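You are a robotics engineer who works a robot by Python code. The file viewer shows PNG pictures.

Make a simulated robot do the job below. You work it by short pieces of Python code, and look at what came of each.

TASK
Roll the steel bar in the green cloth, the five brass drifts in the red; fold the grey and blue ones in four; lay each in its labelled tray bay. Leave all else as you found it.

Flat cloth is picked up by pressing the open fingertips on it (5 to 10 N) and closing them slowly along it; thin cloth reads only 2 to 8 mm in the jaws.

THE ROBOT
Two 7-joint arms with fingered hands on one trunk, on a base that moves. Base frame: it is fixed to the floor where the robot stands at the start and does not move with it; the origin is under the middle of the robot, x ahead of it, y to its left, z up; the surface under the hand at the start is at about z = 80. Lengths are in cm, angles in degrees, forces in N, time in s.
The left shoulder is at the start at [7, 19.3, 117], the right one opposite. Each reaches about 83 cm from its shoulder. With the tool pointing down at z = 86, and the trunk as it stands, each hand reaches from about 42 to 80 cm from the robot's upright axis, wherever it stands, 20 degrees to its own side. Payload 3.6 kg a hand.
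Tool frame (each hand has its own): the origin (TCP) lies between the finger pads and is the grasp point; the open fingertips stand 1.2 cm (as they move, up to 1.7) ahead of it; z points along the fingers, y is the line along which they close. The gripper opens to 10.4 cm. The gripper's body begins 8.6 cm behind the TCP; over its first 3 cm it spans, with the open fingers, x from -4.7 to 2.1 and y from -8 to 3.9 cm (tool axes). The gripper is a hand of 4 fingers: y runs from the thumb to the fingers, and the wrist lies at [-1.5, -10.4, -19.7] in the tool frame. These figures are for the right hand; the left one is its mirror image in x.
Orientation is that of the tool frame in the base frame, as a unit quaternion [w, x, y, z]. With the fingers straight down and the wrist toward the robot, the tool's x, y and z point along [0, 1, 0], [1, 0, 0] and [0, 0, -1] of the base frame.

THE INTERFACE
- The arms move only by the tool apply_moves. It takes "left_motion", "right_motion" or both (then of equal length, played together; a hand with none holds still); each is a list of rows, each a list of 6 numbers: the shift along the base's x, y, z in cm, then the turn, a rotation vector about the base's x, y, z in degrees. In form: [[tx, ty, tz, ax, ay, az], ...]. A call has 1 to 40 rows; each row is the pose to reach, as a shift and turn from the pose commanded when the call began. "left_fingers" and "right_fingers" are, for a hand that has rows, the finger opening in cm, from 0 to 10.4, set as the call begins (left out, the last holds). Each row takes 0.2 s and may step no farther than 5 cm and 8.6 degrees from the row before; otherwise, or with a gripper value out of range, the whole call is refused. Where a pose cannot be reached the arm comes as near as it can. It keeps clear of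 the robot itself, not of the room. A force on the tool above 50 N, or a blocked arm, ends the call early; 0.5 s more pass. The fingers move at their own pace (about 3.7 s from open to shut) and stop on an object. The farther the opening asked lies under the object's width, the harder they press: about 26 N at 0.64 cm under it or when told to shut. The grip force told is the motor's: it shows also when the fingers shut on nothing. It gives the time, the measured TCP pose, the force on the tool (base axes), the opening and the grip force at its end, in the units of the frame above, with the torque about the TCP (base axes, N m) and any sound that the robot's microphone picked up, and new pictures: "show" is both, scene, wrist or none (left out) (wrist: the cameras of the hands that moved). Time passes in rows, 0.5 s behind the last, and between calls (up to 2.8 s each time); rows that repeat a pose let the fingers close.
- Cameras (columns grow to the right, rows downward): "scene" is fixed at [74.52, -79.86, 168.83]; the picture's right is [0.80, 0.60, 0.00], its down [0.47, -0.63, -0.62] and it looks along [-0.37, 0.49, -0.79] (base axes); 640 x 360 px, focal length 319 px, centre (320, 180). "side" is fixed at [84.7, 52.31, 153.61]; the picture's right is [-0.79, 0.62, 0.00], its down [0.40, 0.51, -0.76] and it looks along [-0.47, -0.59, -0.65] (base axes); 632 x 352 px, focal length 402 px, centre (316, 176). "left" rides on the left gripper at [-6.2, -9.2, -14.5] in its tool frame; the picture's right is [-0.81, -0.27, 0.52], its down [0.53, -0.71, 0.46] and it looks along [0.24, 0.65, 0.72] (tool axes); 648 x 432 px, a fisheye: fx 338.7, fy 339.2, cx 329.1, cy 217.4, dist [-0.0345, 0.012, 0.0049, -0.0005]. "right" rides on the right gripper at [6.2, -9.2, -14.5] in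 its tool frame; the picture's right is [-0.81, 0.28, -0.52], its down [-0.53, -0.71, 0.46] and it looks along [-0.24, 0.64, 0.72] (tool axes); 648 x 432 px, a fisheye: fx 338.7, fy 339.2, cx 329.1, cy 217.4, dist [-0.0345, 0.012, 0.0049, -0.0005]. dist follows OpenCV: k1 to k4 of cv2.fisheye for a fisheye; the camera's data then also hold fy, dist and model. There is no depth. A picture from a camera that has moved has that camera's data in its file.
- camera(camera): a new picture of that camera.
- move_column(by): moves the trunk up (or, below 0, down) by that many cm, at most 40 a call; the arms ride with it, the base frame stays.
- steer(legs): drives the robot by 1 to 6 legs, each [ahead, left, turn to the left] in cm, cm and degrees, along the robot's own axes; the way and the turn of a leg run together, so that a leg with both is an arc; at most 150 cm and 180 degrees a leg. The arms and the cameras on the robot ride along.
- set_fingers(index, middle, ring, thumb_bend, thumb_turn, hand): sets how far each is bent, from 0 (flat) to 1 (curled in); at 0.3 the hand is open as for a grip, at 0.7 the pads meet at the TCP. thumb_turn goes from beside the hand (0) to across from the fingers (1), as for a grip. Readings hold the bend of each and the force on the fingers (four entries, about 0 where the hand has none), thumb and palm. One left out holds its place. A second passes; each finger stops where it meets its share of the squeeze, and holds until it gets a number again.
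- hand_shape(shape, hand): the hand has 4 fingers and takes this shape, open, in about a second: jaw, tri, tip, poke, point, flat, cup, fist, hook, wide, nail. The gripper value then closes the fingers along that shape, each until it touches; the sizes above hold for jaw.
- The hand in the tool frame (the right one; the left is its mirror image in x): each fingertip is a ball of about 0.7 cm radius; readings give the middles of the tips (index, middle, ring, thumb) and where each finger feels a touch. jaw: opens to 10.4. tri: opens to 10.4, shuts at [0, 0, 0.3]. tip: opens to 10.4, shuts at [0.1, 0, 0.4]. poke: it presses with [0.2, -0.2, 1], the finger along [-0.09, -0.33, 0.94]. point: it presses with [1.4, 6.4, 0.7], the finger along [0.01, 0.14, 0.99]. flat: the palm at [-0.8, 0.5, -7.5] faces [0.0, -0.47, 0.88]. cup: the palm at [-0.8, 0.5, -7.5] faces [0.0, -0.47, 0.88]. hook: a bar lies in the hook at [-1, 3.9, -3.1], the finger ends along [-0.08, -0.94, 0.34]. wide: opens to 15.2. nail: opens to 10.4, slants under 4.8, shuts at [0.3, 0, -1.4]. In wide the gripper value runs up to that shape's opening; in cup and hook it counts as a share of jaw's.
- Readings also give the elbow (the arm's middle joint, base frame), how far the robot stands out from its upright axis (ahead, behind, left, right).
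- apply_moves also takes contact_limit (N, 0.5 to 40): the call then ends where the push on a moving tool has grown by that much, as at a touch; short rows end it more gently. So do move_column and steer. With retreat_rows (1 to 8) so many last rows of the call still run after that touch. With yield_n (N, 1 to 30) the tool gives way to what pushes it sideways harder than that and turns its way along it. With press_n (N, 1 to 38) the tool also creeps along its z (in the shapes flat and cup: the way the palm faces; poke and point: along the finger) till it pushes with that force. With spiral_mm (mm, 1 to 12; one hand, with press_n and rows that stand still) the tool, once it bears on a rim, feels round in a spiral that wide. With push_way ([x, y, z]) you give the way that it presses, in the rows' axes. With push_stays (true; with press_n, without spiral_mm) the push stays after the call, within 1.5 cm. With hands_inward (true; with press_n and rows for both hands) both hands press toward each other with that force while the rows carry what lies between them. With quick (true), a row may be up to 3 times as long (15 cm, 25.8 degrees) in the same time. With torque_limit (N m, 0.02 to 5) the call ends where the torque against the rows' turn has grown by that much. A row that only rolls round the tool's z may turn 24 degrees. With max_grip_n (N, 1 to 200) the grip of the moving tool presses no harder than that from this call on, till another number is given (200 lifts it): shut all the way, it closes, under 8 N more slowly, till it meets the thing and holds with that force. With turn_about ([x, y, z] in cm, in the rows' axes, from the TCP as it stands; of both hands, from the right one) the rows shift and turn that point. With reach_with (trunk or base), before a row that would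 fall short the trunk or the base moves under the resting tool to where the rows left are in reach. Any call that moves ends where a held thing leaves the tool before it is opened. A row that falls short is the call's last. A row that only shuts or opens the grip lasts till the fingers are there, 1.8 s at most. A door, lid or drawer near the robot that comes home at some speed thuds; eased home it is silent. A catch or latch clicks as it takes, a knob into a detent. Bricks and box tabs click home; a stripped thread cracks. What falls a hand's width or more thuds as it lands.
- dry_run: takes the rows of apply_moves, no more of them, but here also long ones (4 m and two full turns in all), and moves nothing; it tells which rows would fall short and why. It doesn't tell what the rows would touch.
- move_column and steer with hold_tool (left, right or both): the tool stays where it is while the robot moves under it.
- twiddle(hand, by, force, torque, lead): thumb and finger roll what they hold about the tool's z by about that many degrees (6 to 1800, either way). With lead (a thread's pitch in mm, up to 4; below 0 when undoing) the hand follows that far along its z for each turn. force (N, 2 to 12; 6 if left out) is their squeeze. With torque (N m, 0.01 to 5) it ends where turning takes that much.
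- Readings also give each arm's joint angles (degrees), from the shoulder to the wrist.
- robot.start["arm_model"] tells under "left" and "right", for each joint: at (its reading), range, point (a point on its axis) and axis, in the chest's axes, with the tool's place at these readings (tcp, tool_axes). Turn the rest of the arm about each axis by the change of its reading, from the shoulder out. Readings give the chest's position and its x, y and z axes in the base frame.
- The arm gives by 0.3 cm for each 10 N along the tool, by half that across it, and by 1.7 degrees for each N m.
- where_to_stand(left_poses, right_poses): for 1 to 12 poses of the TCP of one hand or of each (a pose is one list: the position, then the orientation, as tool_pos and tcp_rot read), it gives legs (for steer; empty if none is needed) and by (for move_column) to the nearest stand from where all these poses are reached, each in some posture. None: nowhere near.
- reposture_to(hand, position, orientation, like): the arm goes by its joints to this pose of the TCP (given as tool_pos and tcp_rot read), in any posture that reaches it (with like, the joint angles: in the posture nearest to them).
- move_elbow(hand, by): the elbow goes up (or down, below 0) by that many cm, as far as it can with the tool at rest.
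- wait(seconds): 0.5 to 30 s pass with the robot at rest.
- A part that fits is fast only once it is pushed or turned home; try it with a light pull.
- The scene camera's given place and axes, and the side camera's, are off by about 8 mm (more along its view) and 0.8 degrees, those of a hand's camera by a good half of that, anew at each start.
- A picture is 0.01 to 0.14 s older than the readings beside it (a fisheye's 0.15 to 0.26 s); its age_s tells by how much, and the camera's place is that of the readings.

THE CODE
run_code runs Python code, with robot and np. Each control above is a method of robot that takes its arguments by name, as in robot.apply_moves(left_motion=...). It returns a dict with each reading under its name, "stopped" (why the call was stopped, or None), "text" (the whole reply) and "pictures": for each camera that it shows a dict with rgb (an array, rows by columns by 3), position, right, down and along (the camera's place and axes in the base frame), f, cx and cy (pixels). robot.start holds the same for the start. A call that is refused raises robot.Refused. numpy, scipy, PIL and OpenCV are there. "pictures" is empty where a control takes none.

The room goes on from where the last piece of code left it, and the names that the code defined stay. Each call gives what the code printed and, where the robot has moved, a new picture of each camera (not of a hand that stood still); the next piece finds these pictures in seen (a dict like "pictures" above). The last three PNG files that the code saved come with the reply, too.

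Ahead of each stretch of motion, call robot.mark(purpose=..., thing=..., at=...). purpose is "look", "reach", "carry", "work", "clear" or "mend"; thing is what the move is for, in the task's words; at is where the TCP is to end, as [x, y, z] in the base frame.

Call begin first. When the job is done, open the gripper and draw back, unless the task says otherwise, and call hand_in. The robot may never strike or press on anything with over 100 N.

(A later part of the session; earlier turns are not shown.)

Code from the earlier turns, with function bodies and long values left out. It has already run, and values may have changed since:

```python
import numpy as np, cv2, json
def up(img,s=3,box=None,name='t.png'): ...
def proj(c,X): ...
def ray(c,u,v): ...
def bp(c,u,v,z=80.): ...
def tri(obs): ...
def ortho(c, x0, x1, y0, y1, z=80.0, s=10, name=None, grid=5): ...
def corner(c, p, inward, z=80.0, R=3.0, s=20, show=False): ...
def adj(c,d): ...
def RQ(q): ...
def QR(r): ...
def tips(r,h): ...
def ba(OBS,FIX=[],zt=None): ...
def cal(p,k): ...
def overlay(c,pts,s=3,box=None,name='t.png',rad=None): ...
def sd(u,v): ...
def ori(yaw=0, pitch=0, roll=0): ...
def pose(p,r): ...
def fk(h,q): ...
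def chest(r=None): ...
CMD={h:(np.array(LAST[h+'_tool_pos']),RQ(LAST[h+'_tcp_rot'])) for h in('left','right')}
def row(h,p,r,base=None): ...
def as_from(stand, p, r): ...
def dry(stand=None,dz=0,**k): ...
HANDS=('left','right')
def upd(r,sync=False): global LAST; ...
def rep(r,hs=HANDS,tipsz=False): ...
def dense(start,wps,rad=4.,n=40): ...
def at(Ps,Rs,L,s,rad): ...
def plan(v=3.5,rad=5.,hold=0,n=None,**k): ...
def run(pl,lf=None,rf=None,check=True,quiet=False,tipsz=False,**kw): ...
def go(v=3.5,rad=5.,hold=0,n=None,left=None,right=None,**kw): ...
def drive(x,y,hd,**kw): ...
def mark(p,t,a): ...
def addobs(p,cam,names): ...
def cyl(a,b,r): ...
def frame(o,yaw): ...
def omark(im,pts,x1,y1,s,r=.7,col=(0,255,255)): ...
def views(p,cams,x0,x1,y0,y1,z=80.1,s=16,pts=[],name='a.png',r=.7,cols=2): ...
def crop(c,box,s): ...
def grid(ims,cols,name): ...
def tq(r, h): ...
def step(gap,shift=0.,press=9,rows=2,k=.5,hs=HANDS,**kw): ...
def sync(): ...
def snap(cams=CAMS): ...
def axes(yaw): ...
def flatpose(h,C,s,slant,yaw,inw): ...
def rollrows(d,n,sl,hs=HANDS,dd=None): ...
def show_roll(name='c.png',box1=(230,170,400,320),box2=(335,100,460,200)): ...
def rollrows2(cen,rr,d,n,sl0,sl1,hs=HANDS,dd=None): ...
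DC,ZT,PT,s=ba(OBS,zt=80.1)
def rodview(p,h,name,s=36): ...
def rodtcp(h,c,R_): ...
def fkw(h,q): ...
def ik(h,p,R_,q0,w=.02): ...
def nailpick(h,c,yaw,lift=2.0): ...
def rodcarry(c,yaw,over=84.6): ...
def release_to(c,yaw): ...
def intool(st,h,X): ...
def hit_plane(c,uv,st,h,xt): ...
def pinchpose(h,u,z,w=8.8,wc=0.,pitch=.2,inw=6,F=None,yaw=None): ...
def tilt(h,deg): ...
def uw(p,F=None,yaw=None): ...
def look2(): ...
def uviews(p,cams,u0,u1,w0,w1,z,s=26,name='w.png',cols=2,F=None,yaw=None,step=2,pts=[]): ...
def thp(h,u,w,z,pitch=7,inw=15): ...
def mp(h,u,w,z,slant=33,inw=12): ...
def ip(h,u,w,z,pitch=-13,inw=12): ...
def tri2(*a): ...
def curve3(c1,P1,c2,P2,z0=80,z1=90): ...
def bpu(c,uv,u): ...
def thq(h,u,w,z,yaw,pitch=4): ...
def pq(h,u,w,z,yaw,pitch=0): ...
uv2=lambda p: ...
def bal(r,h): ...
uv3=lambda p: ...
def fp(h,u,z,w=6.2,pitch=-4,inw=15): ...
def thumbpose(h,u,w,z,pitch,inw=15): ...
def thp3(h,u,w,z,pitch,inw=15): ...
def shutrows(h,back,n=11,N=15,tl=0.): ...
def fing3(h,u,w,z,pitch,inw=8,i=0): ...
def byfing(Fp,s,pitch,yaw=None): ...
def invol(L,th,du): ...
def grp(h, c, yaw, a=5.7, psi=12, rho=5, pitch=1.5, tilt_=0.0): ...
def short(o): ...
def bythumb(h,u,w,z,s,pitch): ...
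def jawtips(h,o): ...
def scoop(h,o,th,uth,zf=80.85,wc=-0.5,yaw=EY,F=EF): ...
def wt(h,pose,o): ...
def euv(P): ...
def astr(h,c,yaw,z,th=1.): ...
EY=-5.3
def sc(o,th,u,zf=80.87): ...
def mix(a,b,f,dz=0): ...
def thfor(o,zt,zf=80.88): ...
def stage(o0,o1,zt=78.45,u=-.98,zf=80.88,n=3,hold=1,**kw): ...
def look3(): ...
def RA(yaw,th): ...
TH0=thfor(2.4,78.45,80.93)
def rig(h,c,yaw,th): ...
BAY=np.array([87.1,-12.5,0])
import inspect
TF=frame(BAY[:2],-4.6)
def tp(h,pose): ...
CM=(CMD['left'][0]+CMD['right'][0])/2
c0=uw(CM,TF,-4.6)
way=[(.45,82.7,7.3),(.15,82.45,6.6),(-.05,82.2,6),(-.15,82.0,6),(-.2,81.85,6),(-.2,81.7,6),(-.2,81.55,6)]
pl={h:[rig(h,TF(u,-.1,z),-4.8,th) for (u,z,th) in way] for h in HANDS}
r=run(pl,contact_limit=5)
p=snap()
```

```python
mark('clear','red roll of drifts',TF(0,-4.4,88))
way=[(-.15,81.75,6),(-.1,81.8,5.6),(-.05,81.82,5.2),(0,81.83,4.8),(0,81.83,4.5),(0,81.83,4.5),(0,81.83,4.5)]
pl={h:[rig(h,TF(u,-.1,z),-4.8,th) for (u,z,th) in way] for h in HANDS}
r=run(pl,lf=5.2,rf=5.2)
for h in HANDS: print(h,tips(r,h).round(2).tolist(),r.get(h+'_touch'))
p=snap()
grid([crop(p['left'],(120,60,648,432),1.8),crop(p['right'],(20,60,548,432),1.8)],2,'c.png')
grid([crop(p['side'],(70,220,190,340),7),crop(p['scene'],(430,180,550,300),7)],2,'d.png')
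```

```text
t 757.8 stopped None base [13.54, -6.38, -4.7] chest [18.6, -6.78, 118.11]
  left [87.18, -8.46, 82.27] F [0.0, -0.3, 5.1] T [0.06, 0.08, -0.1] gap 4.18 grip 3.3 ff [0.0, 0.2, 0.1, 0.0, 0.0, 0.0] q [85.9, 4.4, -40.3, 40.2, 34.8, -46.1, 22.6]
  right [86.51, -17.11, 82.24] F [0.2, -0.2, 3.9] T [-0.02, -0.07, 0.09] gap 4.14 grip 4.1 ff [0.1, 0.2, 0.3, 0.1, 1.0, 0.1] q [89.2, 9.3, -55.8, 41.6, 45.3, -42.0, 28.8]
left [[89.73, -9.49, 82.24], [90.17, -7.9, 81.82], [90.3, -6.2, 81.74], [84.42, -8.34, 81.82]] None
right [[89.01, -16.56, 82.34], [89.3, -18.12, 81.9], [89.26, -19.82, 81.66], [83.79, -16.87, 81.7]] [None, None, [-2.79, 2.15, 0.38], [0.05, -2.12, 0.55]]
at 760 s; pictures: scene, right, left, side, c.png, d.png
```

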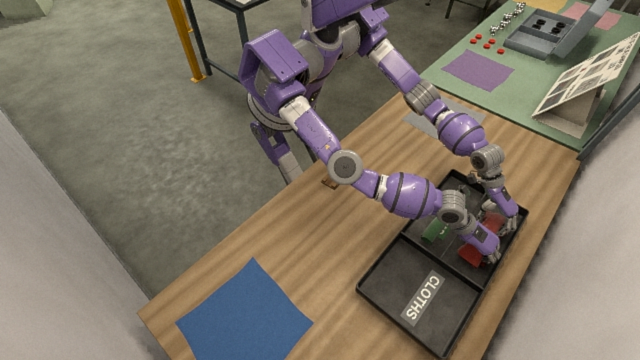

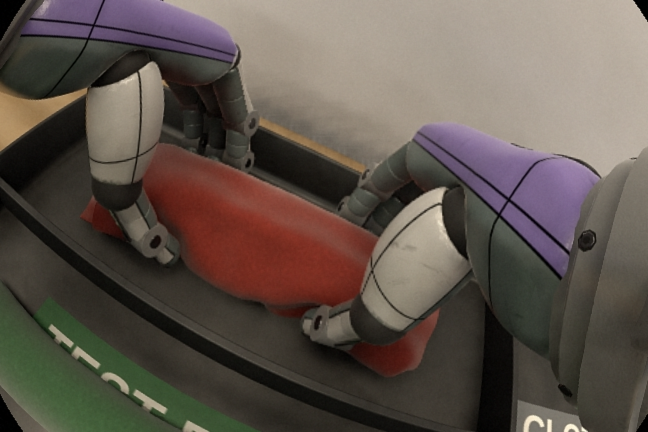

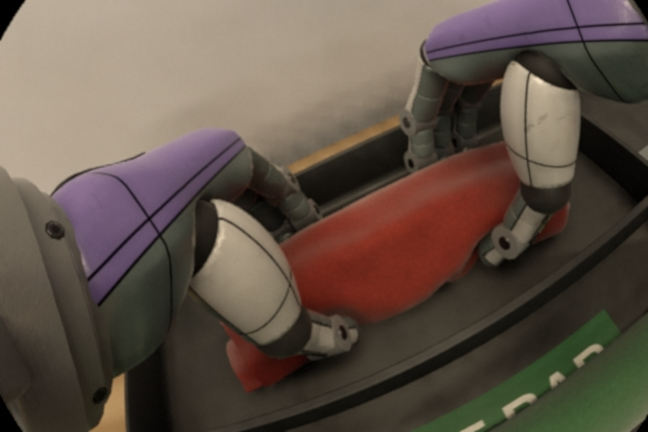

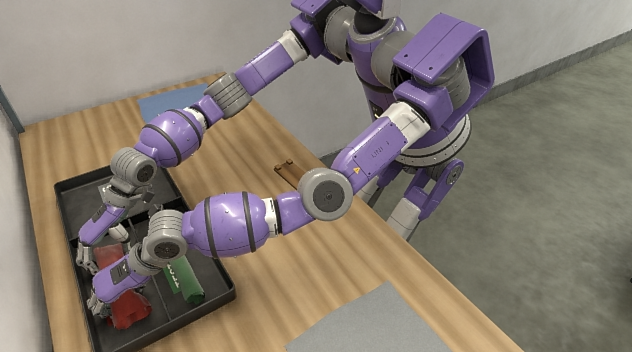

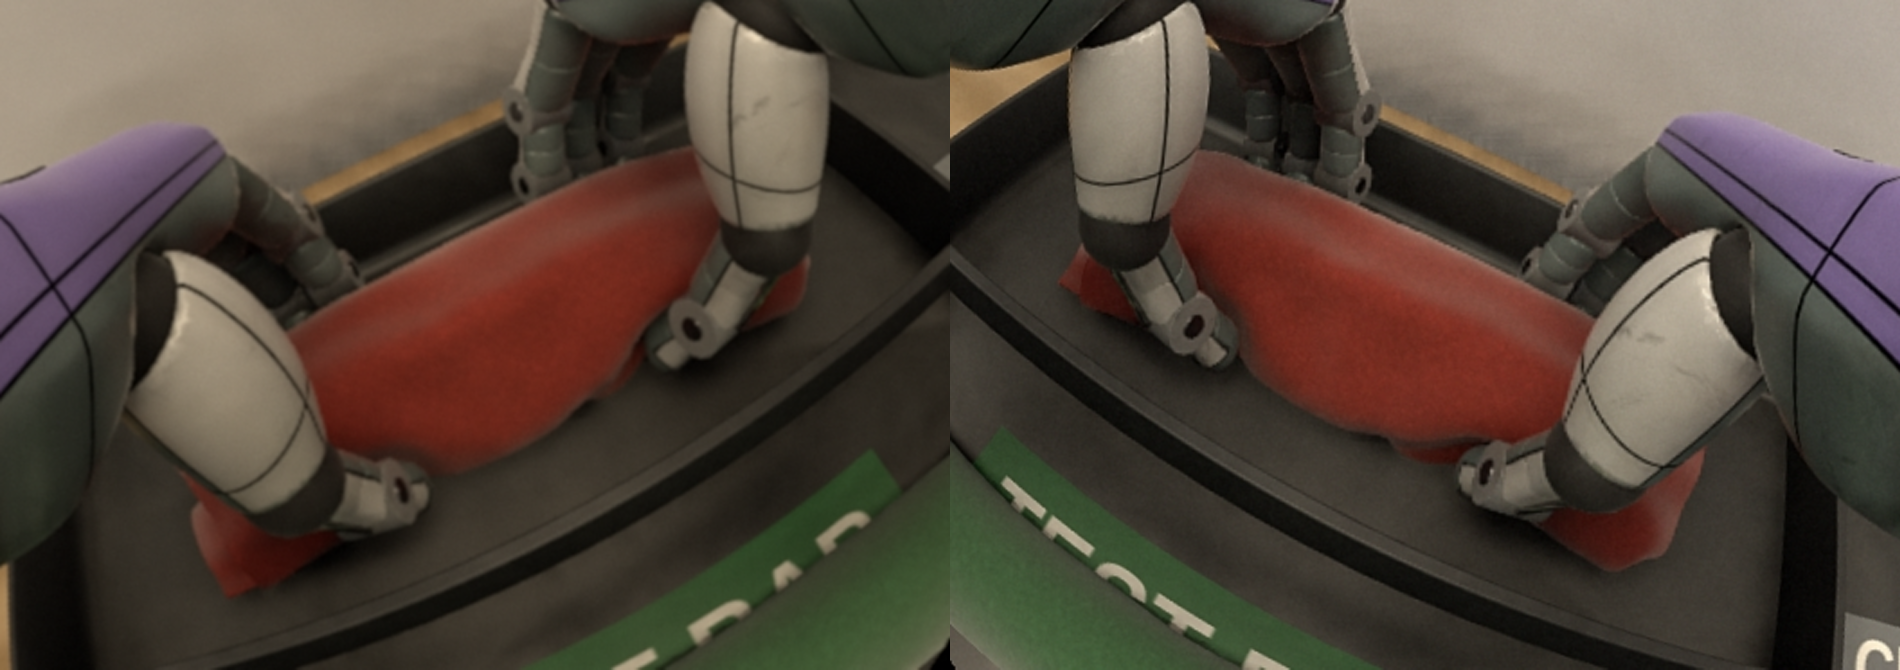

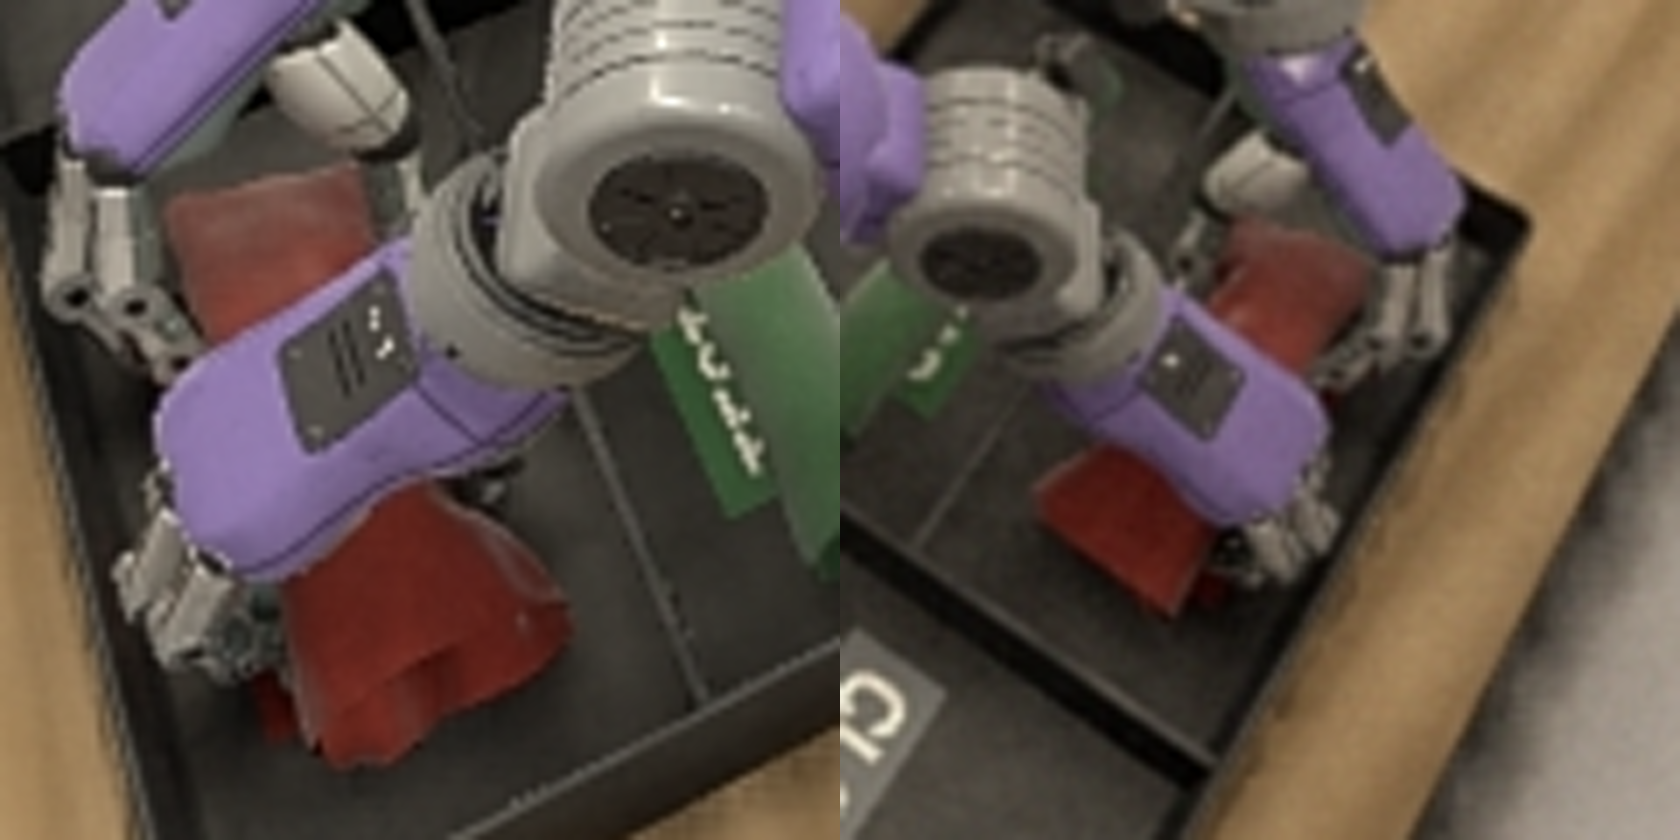

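```python
way=[(-.05,82.1,4.5),(-.15,82.25,4.5),(-.25,82.45,4.5),(-.3,82.8,4.5),(-.3,83.4,5),(-.3,84.4,6),(-.4,85.8,7.5),(-.9,87.4,9),(-2,89,10)]
pl={h:[rig(h,TF(u,-.1,z),-4.8,th) for (u,z,th) in way] for h in HANDS}
r=run(pl,lf=6.6,rf=6.6)
p=snap()
grid([crop(p['left'],(120,60,648,432),1.8),crop(p['right'],(20,60,548,432),1.8)],2,'c.png')
grid([crop(p['side'],(70,220,190,340),7),crop(p['scene'],(430,180,550,300),7)],2,'d.png')
```

```text
t 762.7 stopped None base [13.53, -6.38, -4.7] chest [18.67, -6.79, 118.11]
  left [85.23, -8.24, 89.18] F [0.1, 0.0, 0.4] T [0.04, 0.06, -0.01] gap 6.66 grip 0.0 ff [0.1, 0.0, 0.0, 0.0, 0.0, 0.0] q [81.8, 12.9, -41.6, 66.7, 29.0, -56.7, 34.4]
  right [84.57, -16.84, 89.13] F [-0.5, 0.0, 0.0] T [-0.01, -0.05, -0.01] gap 6.62 grip 0.1 ff [0.0, 0.0, 0.1, 0.0, 0.0, 0.1] q [88.0, 19.0, -56.2, 66.8, 37.2, -51.6, 43.1]
at 763 s; pictures: scene, right, left, side, c.png, d.png
```

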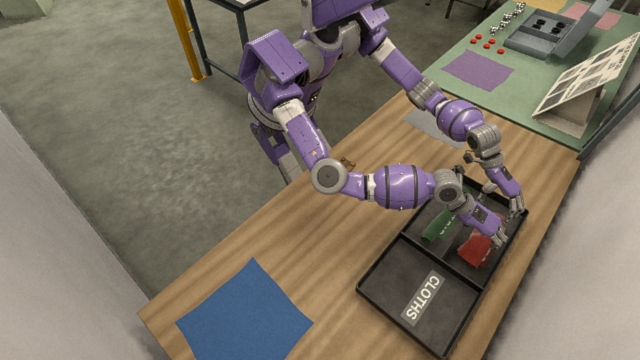

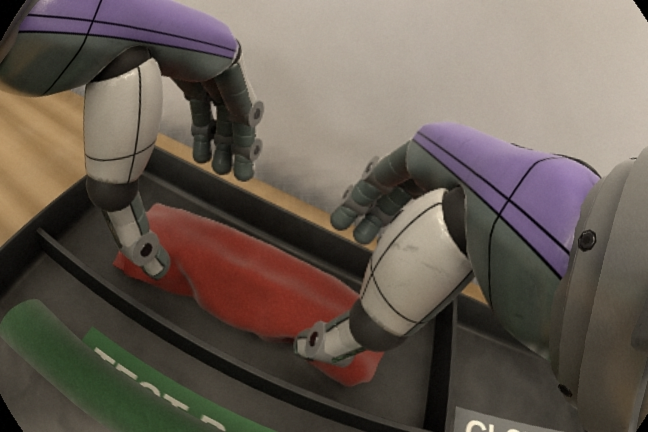

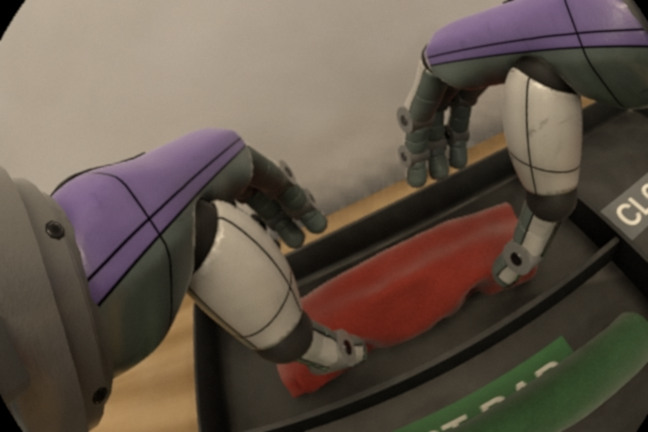

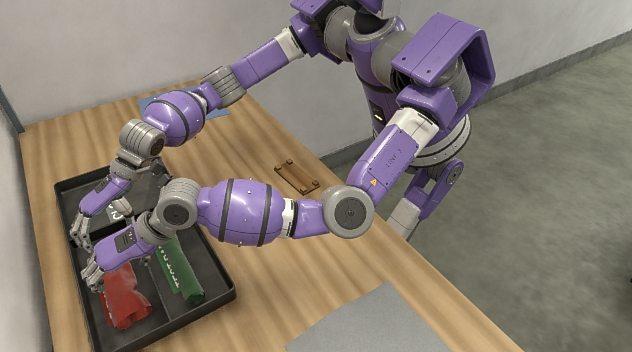

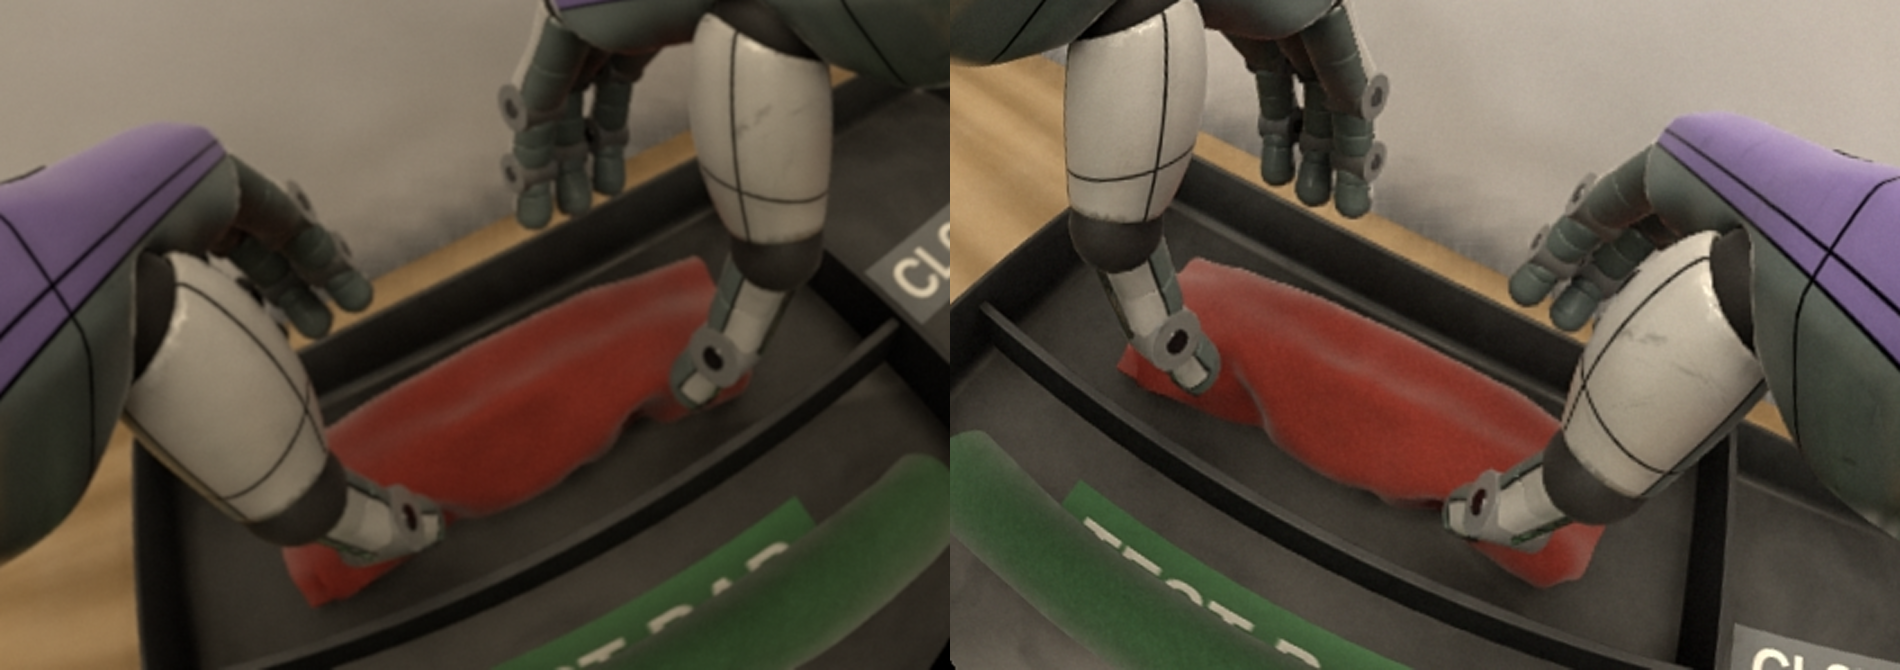

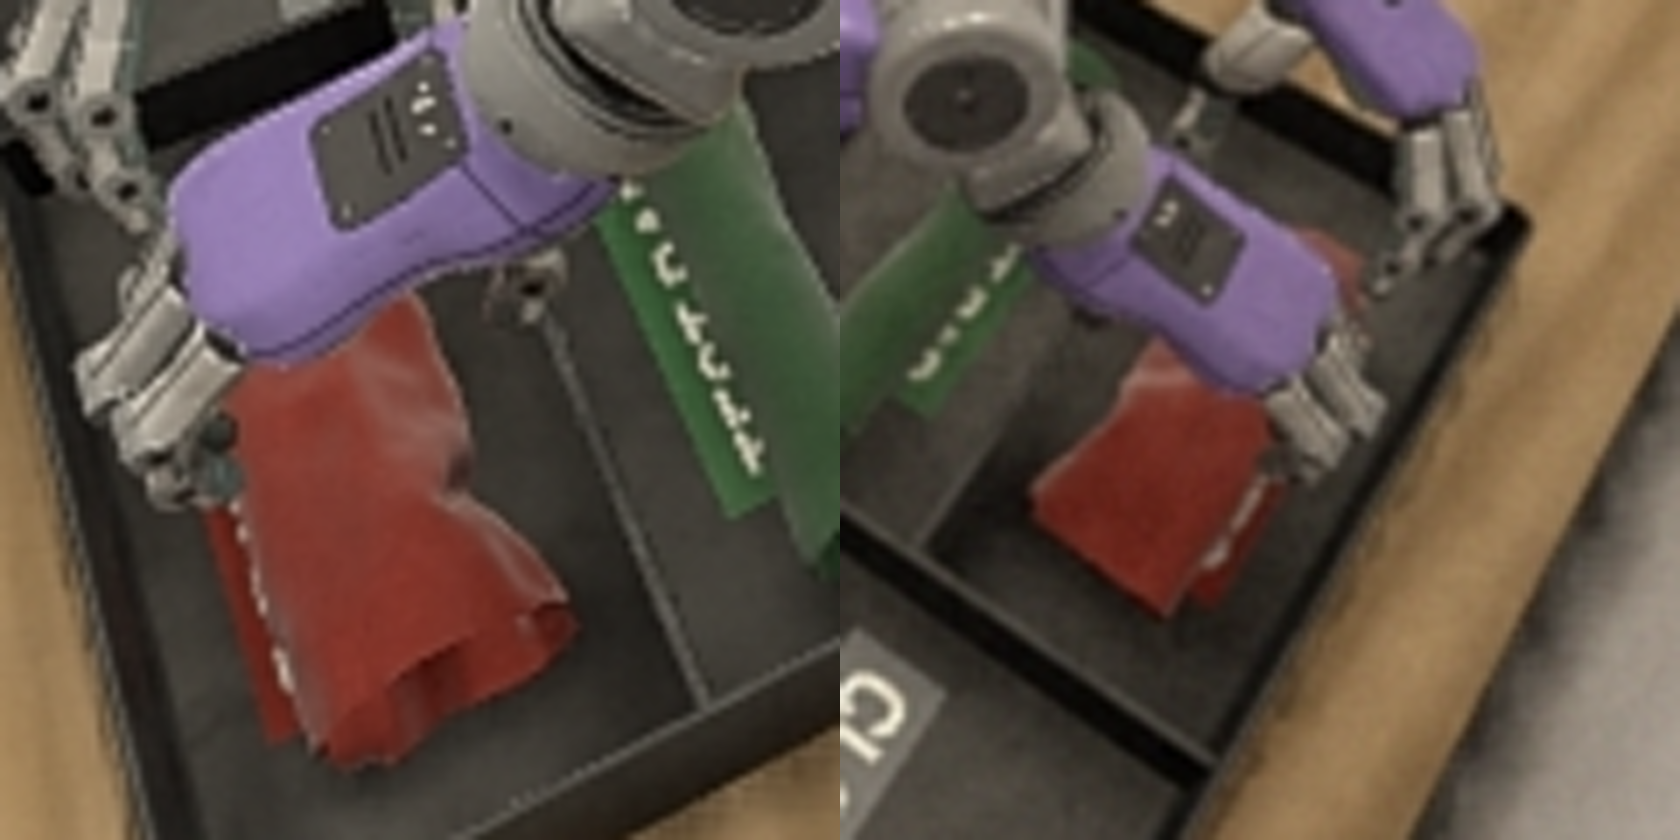

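```python
p=snap(['scene','side'])
print(PT.keys())
G=np.array([[68.66,46.71],[67.39,20.77],[41.1,22.47],[42.58,48.8]])
GC=G.mean(0);e=(G[0]-G[3])+(G[1]-G[2]);e2=(G[0]-G[1])+(G[3]-G[2])
GY=(np.degrees(np.arctan2(e[1],e[0]))+np.degrees(np.arctan2(e2[1],e2[0]))-90)/2
print(GC,GY,np.linalg.norm(e)/2,np.linalg.norm(e2)/2)
GF=frame(GC,GY);GU,GW=axes(GY)
uviews(p,['scene','side'],-16,16,-16,16,80.1,s=24,name='w.png',F=GF,yaw=GY)
def f1(h,w,z,pit=0.,F=GF,yaw=GY,uu=(10.7,-11.2),du=0):
    # first fold: right hand far, left hand near; pit>0: fingertips point to +w
    if h=='right': return F(uu[0]+du,w,z),ori(yaw+90,.2+pit)
    return F(uu[1]+du,w,z),ori(yaw-90,.2-pit)
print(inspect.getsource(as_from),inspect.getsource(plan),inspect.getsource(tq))
seq=[(0,90,0),(0,81.2,0),(0,96,0),(-3,93,5),(-9,87,15),(-15,82.6,25),(-17,84,25)]
for st in((8,30.5,-3.4),(5,30.5,-3.4)):
    print(st);dry(stand=st,**{h:[f1(h,*s) for s in seq] for h in HANDS})
```

```text
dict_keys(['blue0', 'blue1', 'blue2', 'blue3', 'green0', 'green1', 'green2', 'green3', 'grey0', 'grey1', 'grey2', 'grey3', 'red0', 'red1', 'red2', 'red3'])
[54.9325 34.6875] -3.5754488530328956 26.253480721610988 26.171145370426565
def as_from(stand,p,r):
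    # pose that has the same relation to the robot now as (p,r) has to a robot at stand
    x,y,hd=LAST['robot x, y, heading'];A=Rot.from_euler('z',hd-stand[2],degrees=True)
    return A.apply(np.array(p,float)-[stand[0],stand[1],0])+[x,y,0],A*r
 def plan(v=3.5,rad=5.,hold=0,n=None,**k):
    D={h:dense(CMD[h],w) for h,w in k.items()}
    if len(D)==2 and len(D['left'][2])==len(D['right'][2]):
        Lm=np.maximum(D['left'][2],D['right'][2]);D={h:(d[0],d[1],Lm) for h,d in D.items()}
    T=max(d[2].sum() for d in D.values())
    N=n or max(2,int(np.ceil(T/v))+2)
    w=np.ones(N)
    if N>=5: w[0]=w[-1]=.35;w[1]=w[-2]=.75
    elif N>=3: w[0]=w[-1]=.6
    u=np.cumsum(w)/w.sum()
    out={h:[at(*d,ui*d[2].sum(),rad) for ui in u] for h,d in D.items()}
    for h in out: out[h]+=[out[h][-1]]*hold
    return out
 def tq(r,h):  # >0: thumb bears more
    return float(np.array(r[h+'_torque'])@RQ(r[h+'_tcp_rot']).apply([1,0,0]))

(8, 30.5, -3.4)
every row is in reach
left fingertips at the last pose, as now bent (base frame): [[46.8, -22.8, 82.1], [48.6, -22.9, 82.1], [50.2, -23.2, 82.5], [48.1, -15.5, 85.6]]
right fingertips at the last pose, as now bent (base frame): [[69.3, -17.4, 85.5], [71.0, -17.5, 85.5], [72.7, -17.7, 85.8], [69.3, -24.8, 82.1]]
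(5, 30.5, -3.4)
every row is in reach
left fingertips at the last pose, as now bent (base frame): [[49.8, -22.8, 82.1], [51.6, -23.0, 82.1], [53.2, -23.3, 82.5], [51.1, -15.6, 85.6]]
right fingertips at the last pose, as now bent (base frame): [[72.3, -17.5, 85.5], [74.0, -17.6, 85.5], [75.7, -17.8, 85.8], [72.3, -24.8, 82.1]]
at 763 s; pictures: scene, side, w.png
```

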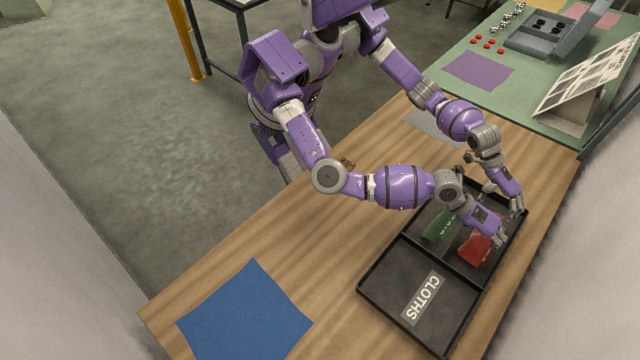

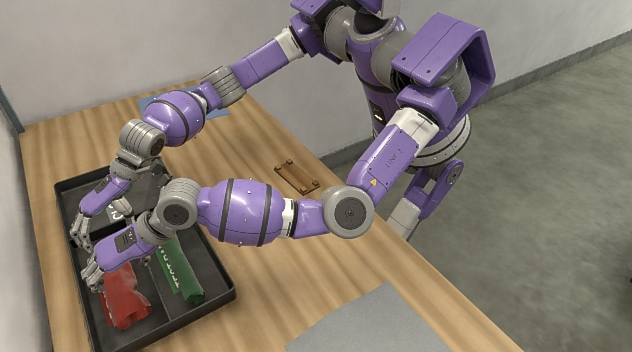

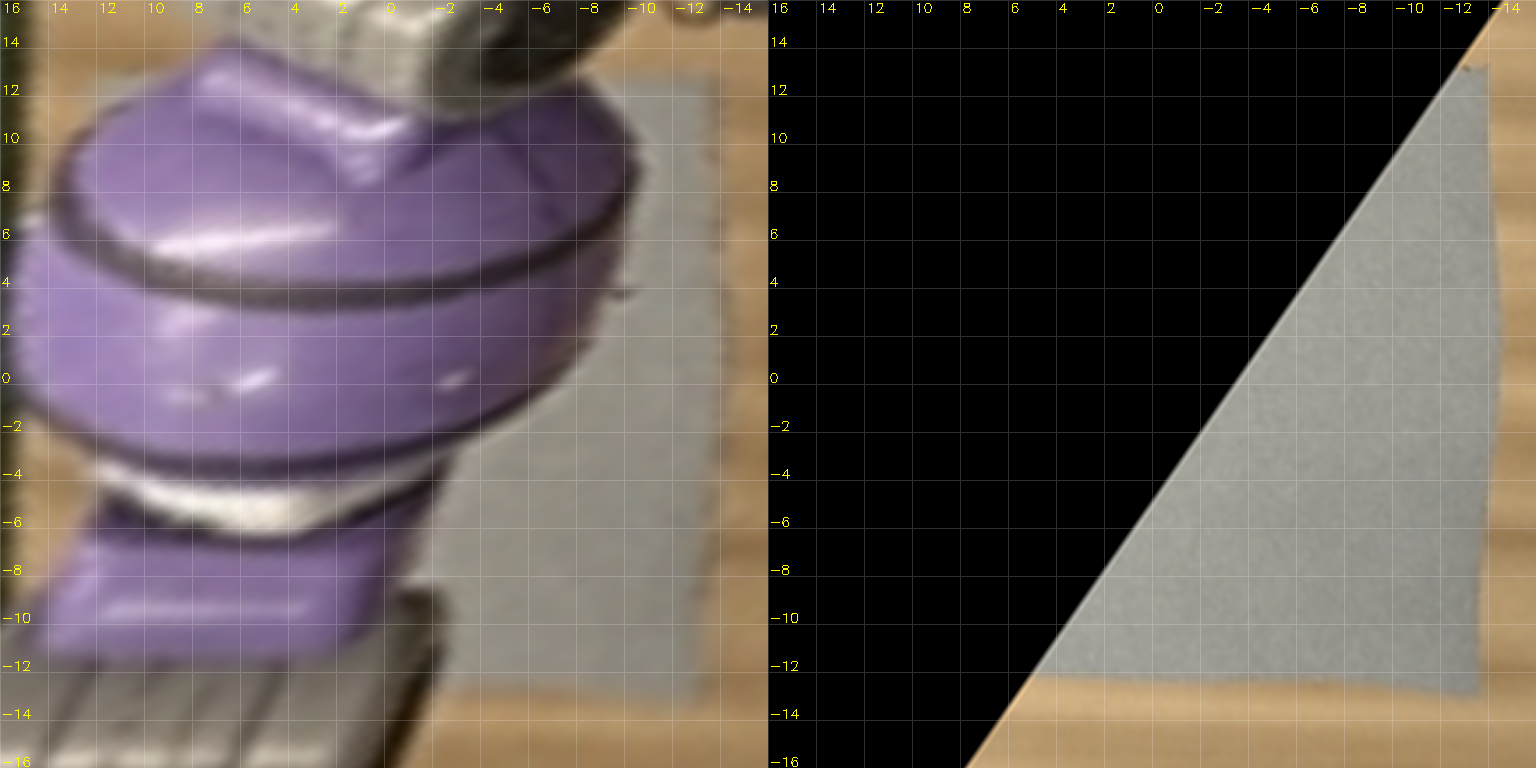

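```python
HM=np.array([[0.6,4.5,-2.5,1.3],[-2.8,4.5,-2.5,1.3],[0,-4.8,-3,1.3],[-1,1.5,-9.5,3.8],[-1.5,-3.5,-13,3.8],[-1.5,-7.5,-16.8,3.8],[-1.5,-10.4,-19.7,4.3],[6.2,-9.2,-14.5,2.0]])
def hpts(h,pose):
    P=HM[:,:3]*[1 if h=='right' else -1,1,1];return pose[0]+pose[1].apply(P)
def clear(pl):
    out=[]
    for a,b in zip(pl['left'],pl['right']):
        A,B=hpts('left',a),hpts('right',b);D=np.linalg.norm(A[:,None]-B[None],axis=2)-HM[:,3][:,None]-HM[:,3][None];out.append(round(float(D.min()),1))
    return out
SG1=(6,30.5,-3.4)
tg={h:as_from(SG1,*f1(h,0,92)) for h in HANDS}
print({h:tg[h][0].round(1) for h in HANDS})
mid={'left':mix(CMD['left'],tg['left'],.5,2.5),'right':mix(CMD['right'],tg['right'],.5,2.5)}
mid['right']=(mid['right'][0]+[1,-3,0],mid['right'][1]);mid['left']=(mid['left'][0]+[-1,3,0],mid['left'][1])
pl=plan(4.2,8,**{h:[mid[h],tg[h]] for h in HANDS});print(len(pl['left']),clear(pl))
assert min(clear(pl))>0.8
mark('reach','grey cloth',f1('right',0,81.2)[0])
r=run(pl,lf=3.4,rf=3.4)
print(r['left_elbow'],r['right_elbow'])
r=drive(*SG1)
p=snap()
uviews(p,['left','right','scene','side'],-16,16,-16,16,80.1,s=24,name='w.png',F=GF,yaw=GY)
```

```text
{'left': array([51.4, -2.4, 92. ]), 'right': array([73.2, -4.2, 92. ])}
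14 [2.1, 4.2, 5.4, 6.3, 7.7, 8.5, 9.0, 9.7, 9.4, 9.2, 9.4, 10.1, 11.0, 11.6]
t 766.0 stopped None base [13.54, -6.38, -4.7] chest [18.69, -6.77, 118.09]
  left [51.12, -2.51, 92.19] F [0.3, -0.1, 0.4] T [0.06, 0.03, -0.02] gap 3.46 grip 0.0 ff [0.0, 0.0, 0.0, 0.0, 0.0, 0.1] q [70.7, 46.2, -44.9, 126.8, 84.1, -79.0, -25.0]
  right [73.07, -4.27, 92.2] F [-0.5, -0.1, 0.0] T [0.0, -0.08, -0.04] gap 3.2 grip 0.0 ff [0.1, 0.0, 0.0, 0.0, 0.1, 0.0] q [99.7, 6.0, -60.8, 53.1, 87.9, -75.4, -51.4]
[40.9, 31.9, 101.6] [48.9, -29.4, 108.7]
t 769.8 stopped None base [6.43, 30.86, -4.0] chest [11.43, 30.21, 118.09]
  left [43.83, 34.94, 92.19] F [0.1, -0.2, 0.3] T [0.06, 0.01, -0.03] gap 3.46 grip 0.0 ff [0.1, 0.0, 0.0, 0.1, 0.0, 0.1] q [70.7, 46.2, -44.9, 126.7, 84.2, -78.9, -25.0]
  right [65.75, 33.48, 92.18] F [-0.2, -0.1, 0.1] T [0.0, -0.04, -0.02] gap 3.2 grip 0.0 ff [0.0, 0.0, 0.0, 0.0, 0.1, 0.0] q [99.5, 6.3, -60.8, 53.5, 87.8, -75.2, -51.2]
at 770 s; pictures: scene, right, left, side, w.png
```

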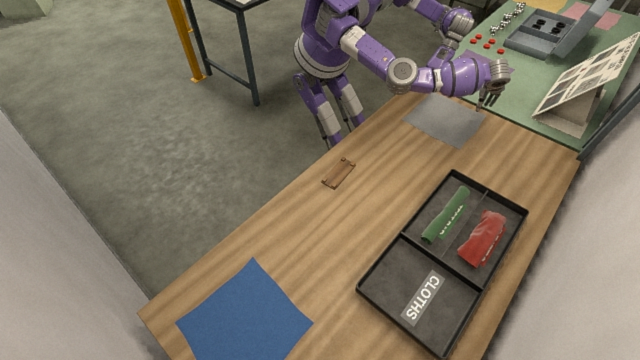

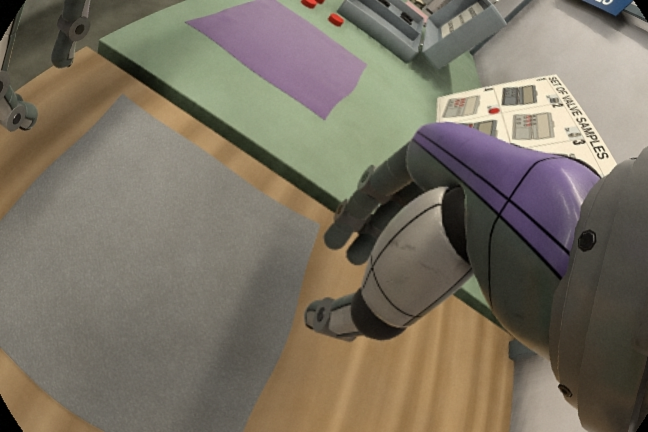

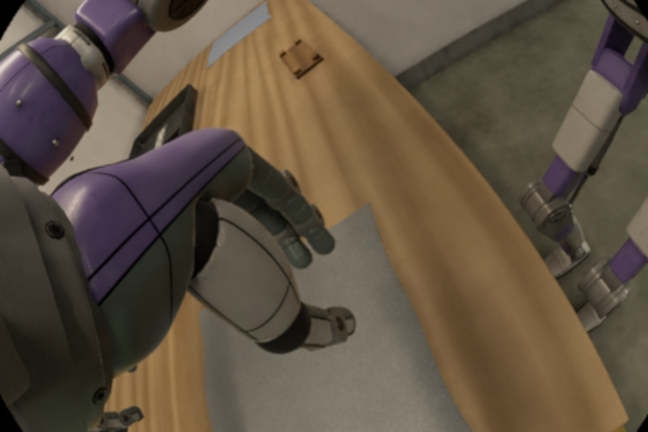

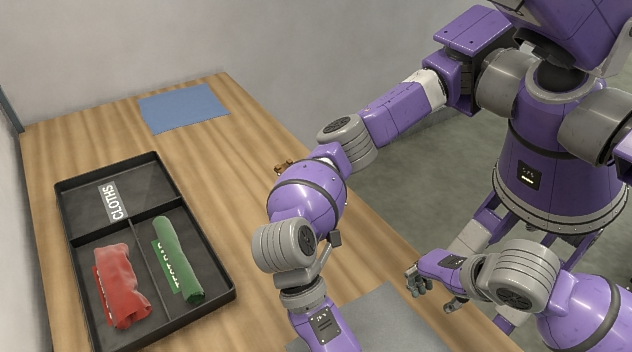

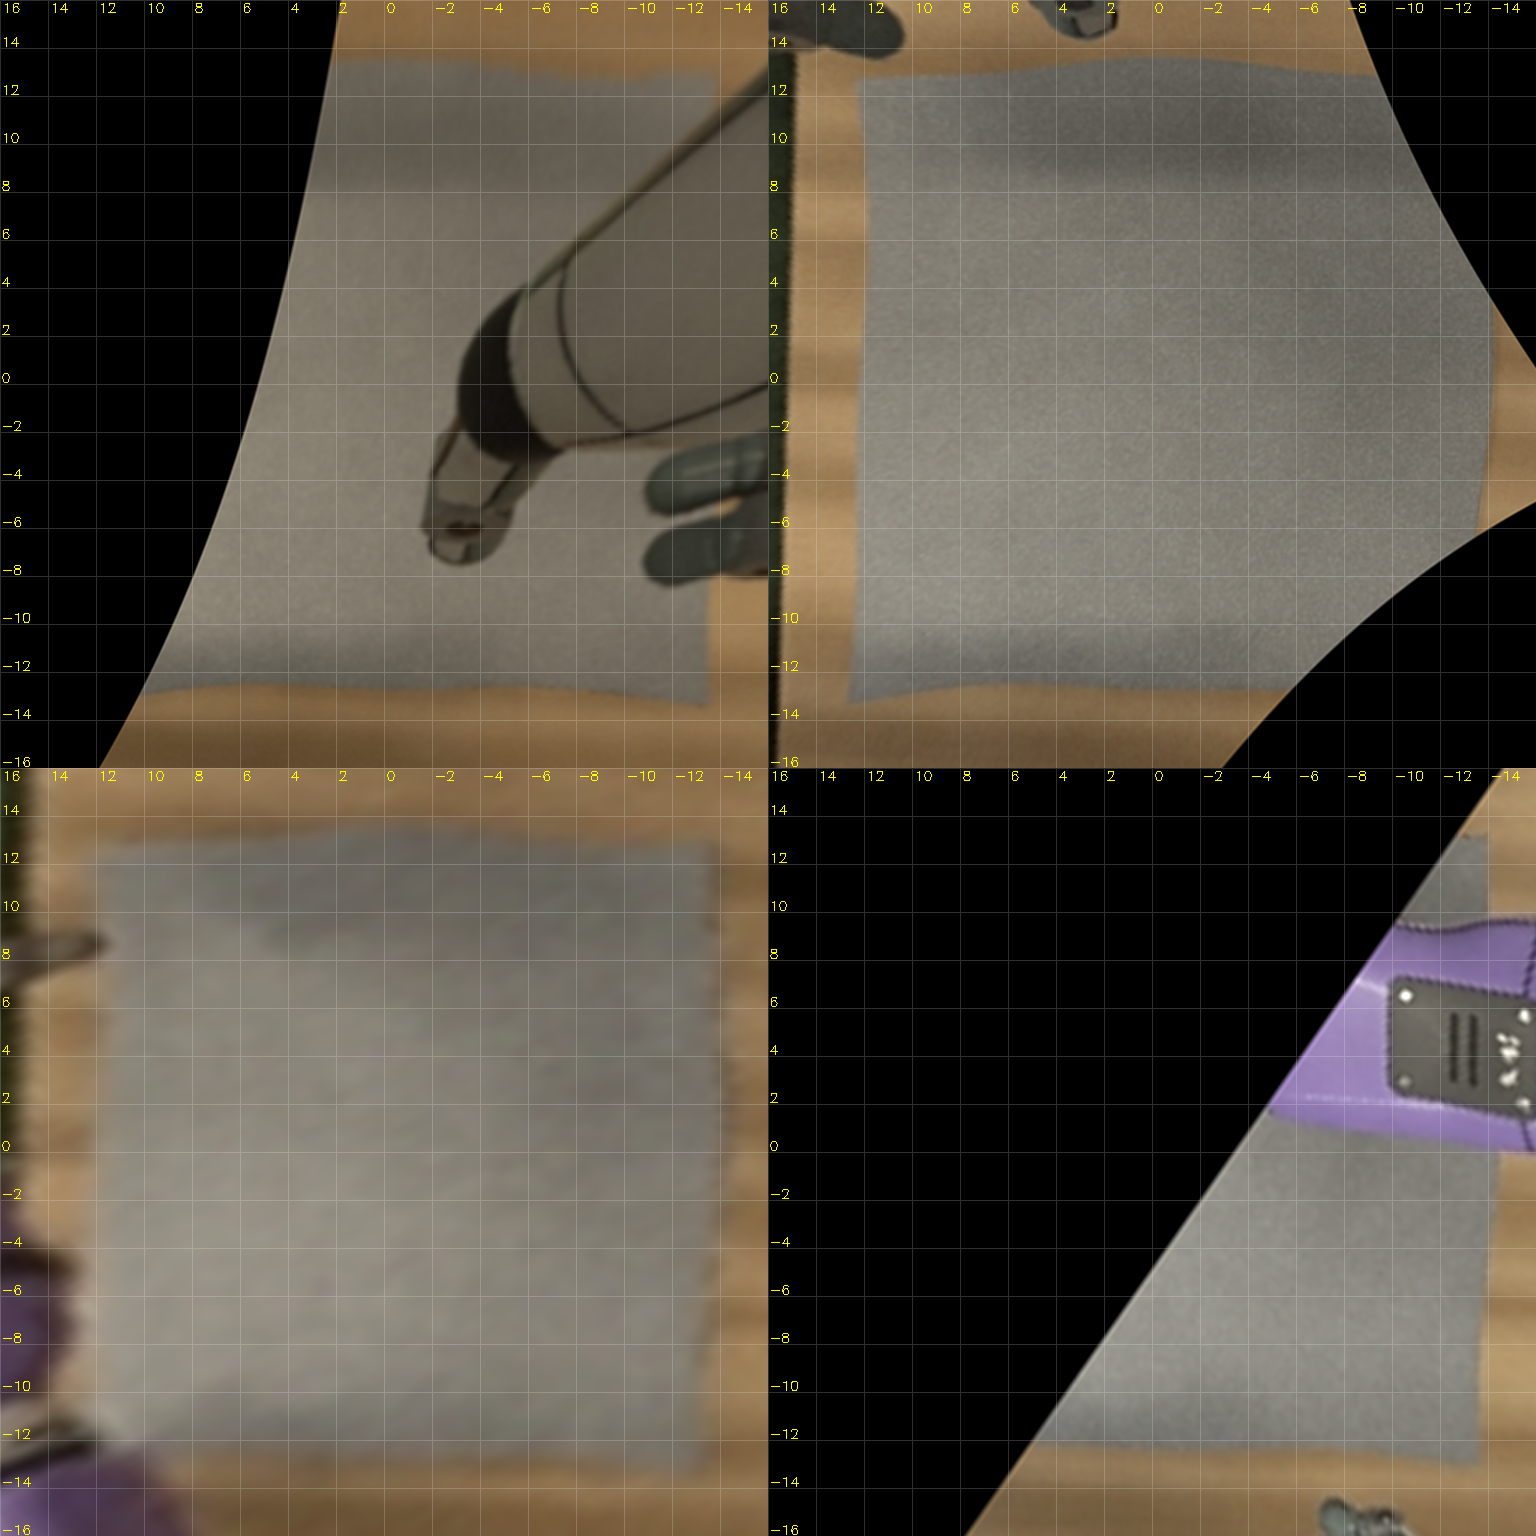

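```python
UU=(11.2,-10.9)
r=go(**{h:[f1(h,-.35,83,uu=UU),f1(h,-.35,81.45,uu=UU)] for h in HANDS},v=2.5,rad=1,quiet=True)
OFF={h:(np.array(r[h+'_contact_force']),tq(r,h)) for h in HANDS};print(OFF)
def bal2(r,h):
    F0,b=OFF[h];T=np.array(r[h+'_fingertips']);F=np.array(r.get(h+'_mean force',r[h+'_contact_force']))-F0;P=F[2];yf=T[:2,1].mean();yt=-T[3,1]
    Fy=F@RQ(r[h+'_tcp_rot']).apply([0,1,0])
    th=((tq(r,h)-b)*100+P*yf)/(yf+yt);return round(float(th),1),round(float(P-th),1),'Fy',round(float(Fy),1)
r=run({h:[CMD[h]]*5 for h in HANDS},press_n=6.5,tipsz=True,check=False)
for h in HANDS: print(h,bal2(r,h))
```

```text
{'left': (array([0.1, 0. , 0.5]), 0.04990213492911877), 'right': (array([-0.3, -0.3,  0.3]), -0.0024776190081331837)}
t 773.4 stopped None base [6.43, 30.88, -4.0] chest [11.32, 30.25, 118.09]
  left [43.99, 35.07, 81.27] F [-0.4, 0.4, 8.5] T [0.3, -0.01, -0.01] gap 3.28 grip 0.0 ff [0.0, 0.0, 0.0, 0.1, 0.0, 0.1] q [59.0, 45.5, -50.4, 118.4, 74.1, -68.4, -36.3]
    tips [[-0.67, 2.35, 0.44], [1.06, 2.45, 0.47], [2.81, 2.46, -0.09], [-0.02, -2.41, 0.23]] world [[43.18, 32.76, 80.84], [44.9, 32.56, 80.81], [46.65, 32.45, 81.38], [44.12, 37.48, 81.03]]
  right [66.05, 33.58, 81.29] F [-0.6, -0.6, 5.9] T [-0.14, -0.03, -0.02] gap 3.38 grip 0.1 ff [0.0, 0.0, 0.0, 0.0, 0.1, 0.0] q [92.1, 0.1, -60.6, 37.9, 85.1, -67.8, -65.7]
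    tips [[0.58, 2.45, 0.36], [-1.03, 2.38, 0.36], [-2.77, 2.47, 0.06], [0.02, -2.54, 0.28]] world [[65.63, 36.06, 80.92], [67.23, 35.89, 80.93], [68.97, 35.87, 81.23], [65.87, 31.05, 81.01]]
left (7.7, -2.6, 'Fy', -0.3)
right (5.2, -0.3, 'Fy', -0.3)
at 773 s; pictures: scene, right, left, side
```

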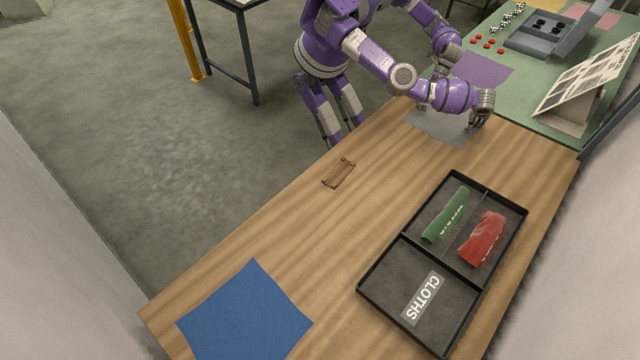

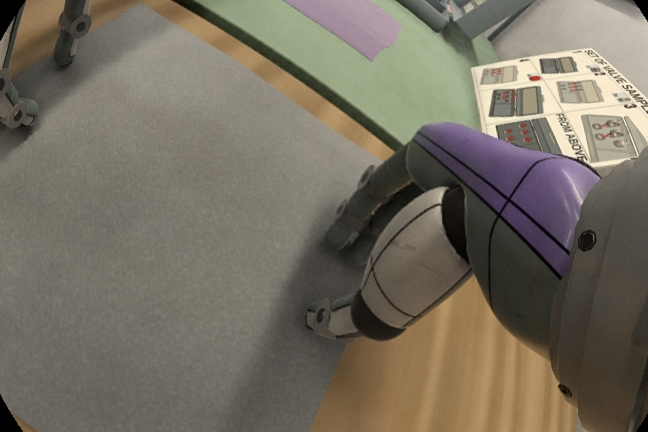

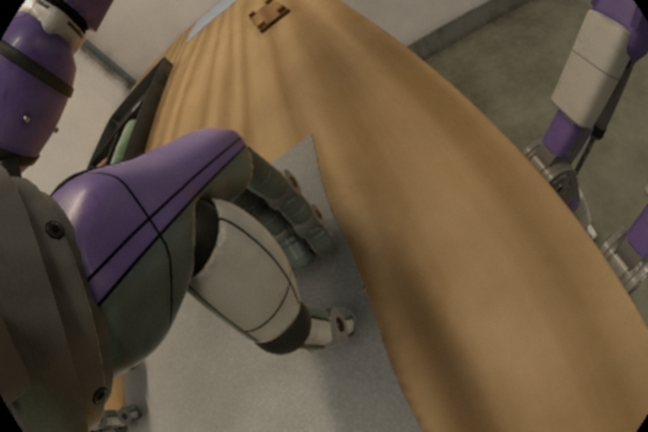

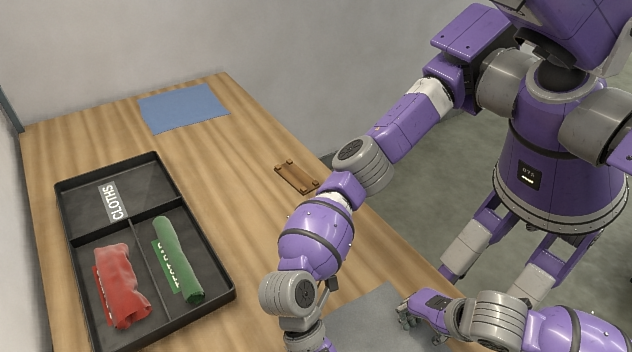

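```python
def bal2(r,h):
    F0,b=OFF[h];T=np.array(r[h+'_fingertips']);F=np.array(r[h+'_contact_force'])-F0;P=F[2];yf=T[:2,1].mean();yt=-T[3,1]
    th=((tq(r,h)-b)*100+P*yf)/(yf+yt);return round(float(th),1),round(float(P-th),1)
def tl_press(d,N=6.5,n=4):
    a={h+'_motion':[[0,0,0,*map(float,tilt(h,d[h]))]]*n for h in d}
    r=robot.apply_moves(**a,press_n=N);upd(r,True);rep(r,list(d))
    for h in d: print(h,bal2(r,h))
    return r
r=tl_press({'left':.6,'right':.5})
```

```text
t 774.8 stopped None base [6.43, 30.88, -4.0] chest [11.33, 30.24, 118.09]
  left [43.98, 35.03, 81.21] F [0.7, 0.2, 4.9] T [0.01, 0.04, -0.01] gap 3.67 grip 2.4 ff [0.1, 0.1, 0.0, 0.0, 0.1, 0.0] q [59.1, 45.3, -50.6, 118.3, 73.9, -68.7, -36.0]
  right [66.06, 33.58, 81.26] F [-1.4, -1.6, 8.7] T [0.08, -0.05, 0.01] gap 3.31 grip 0.0 ff [0.1, 0.0, 0.0, 0.0, 0.0, 0.0] q [92.1, -0.1, -60.6, 37.7, 85.0, -67.8, -65.7]
left (1.3, 3.1)
right (2.6, 5.8)
at 775 s; pictures: scene, left, side
```

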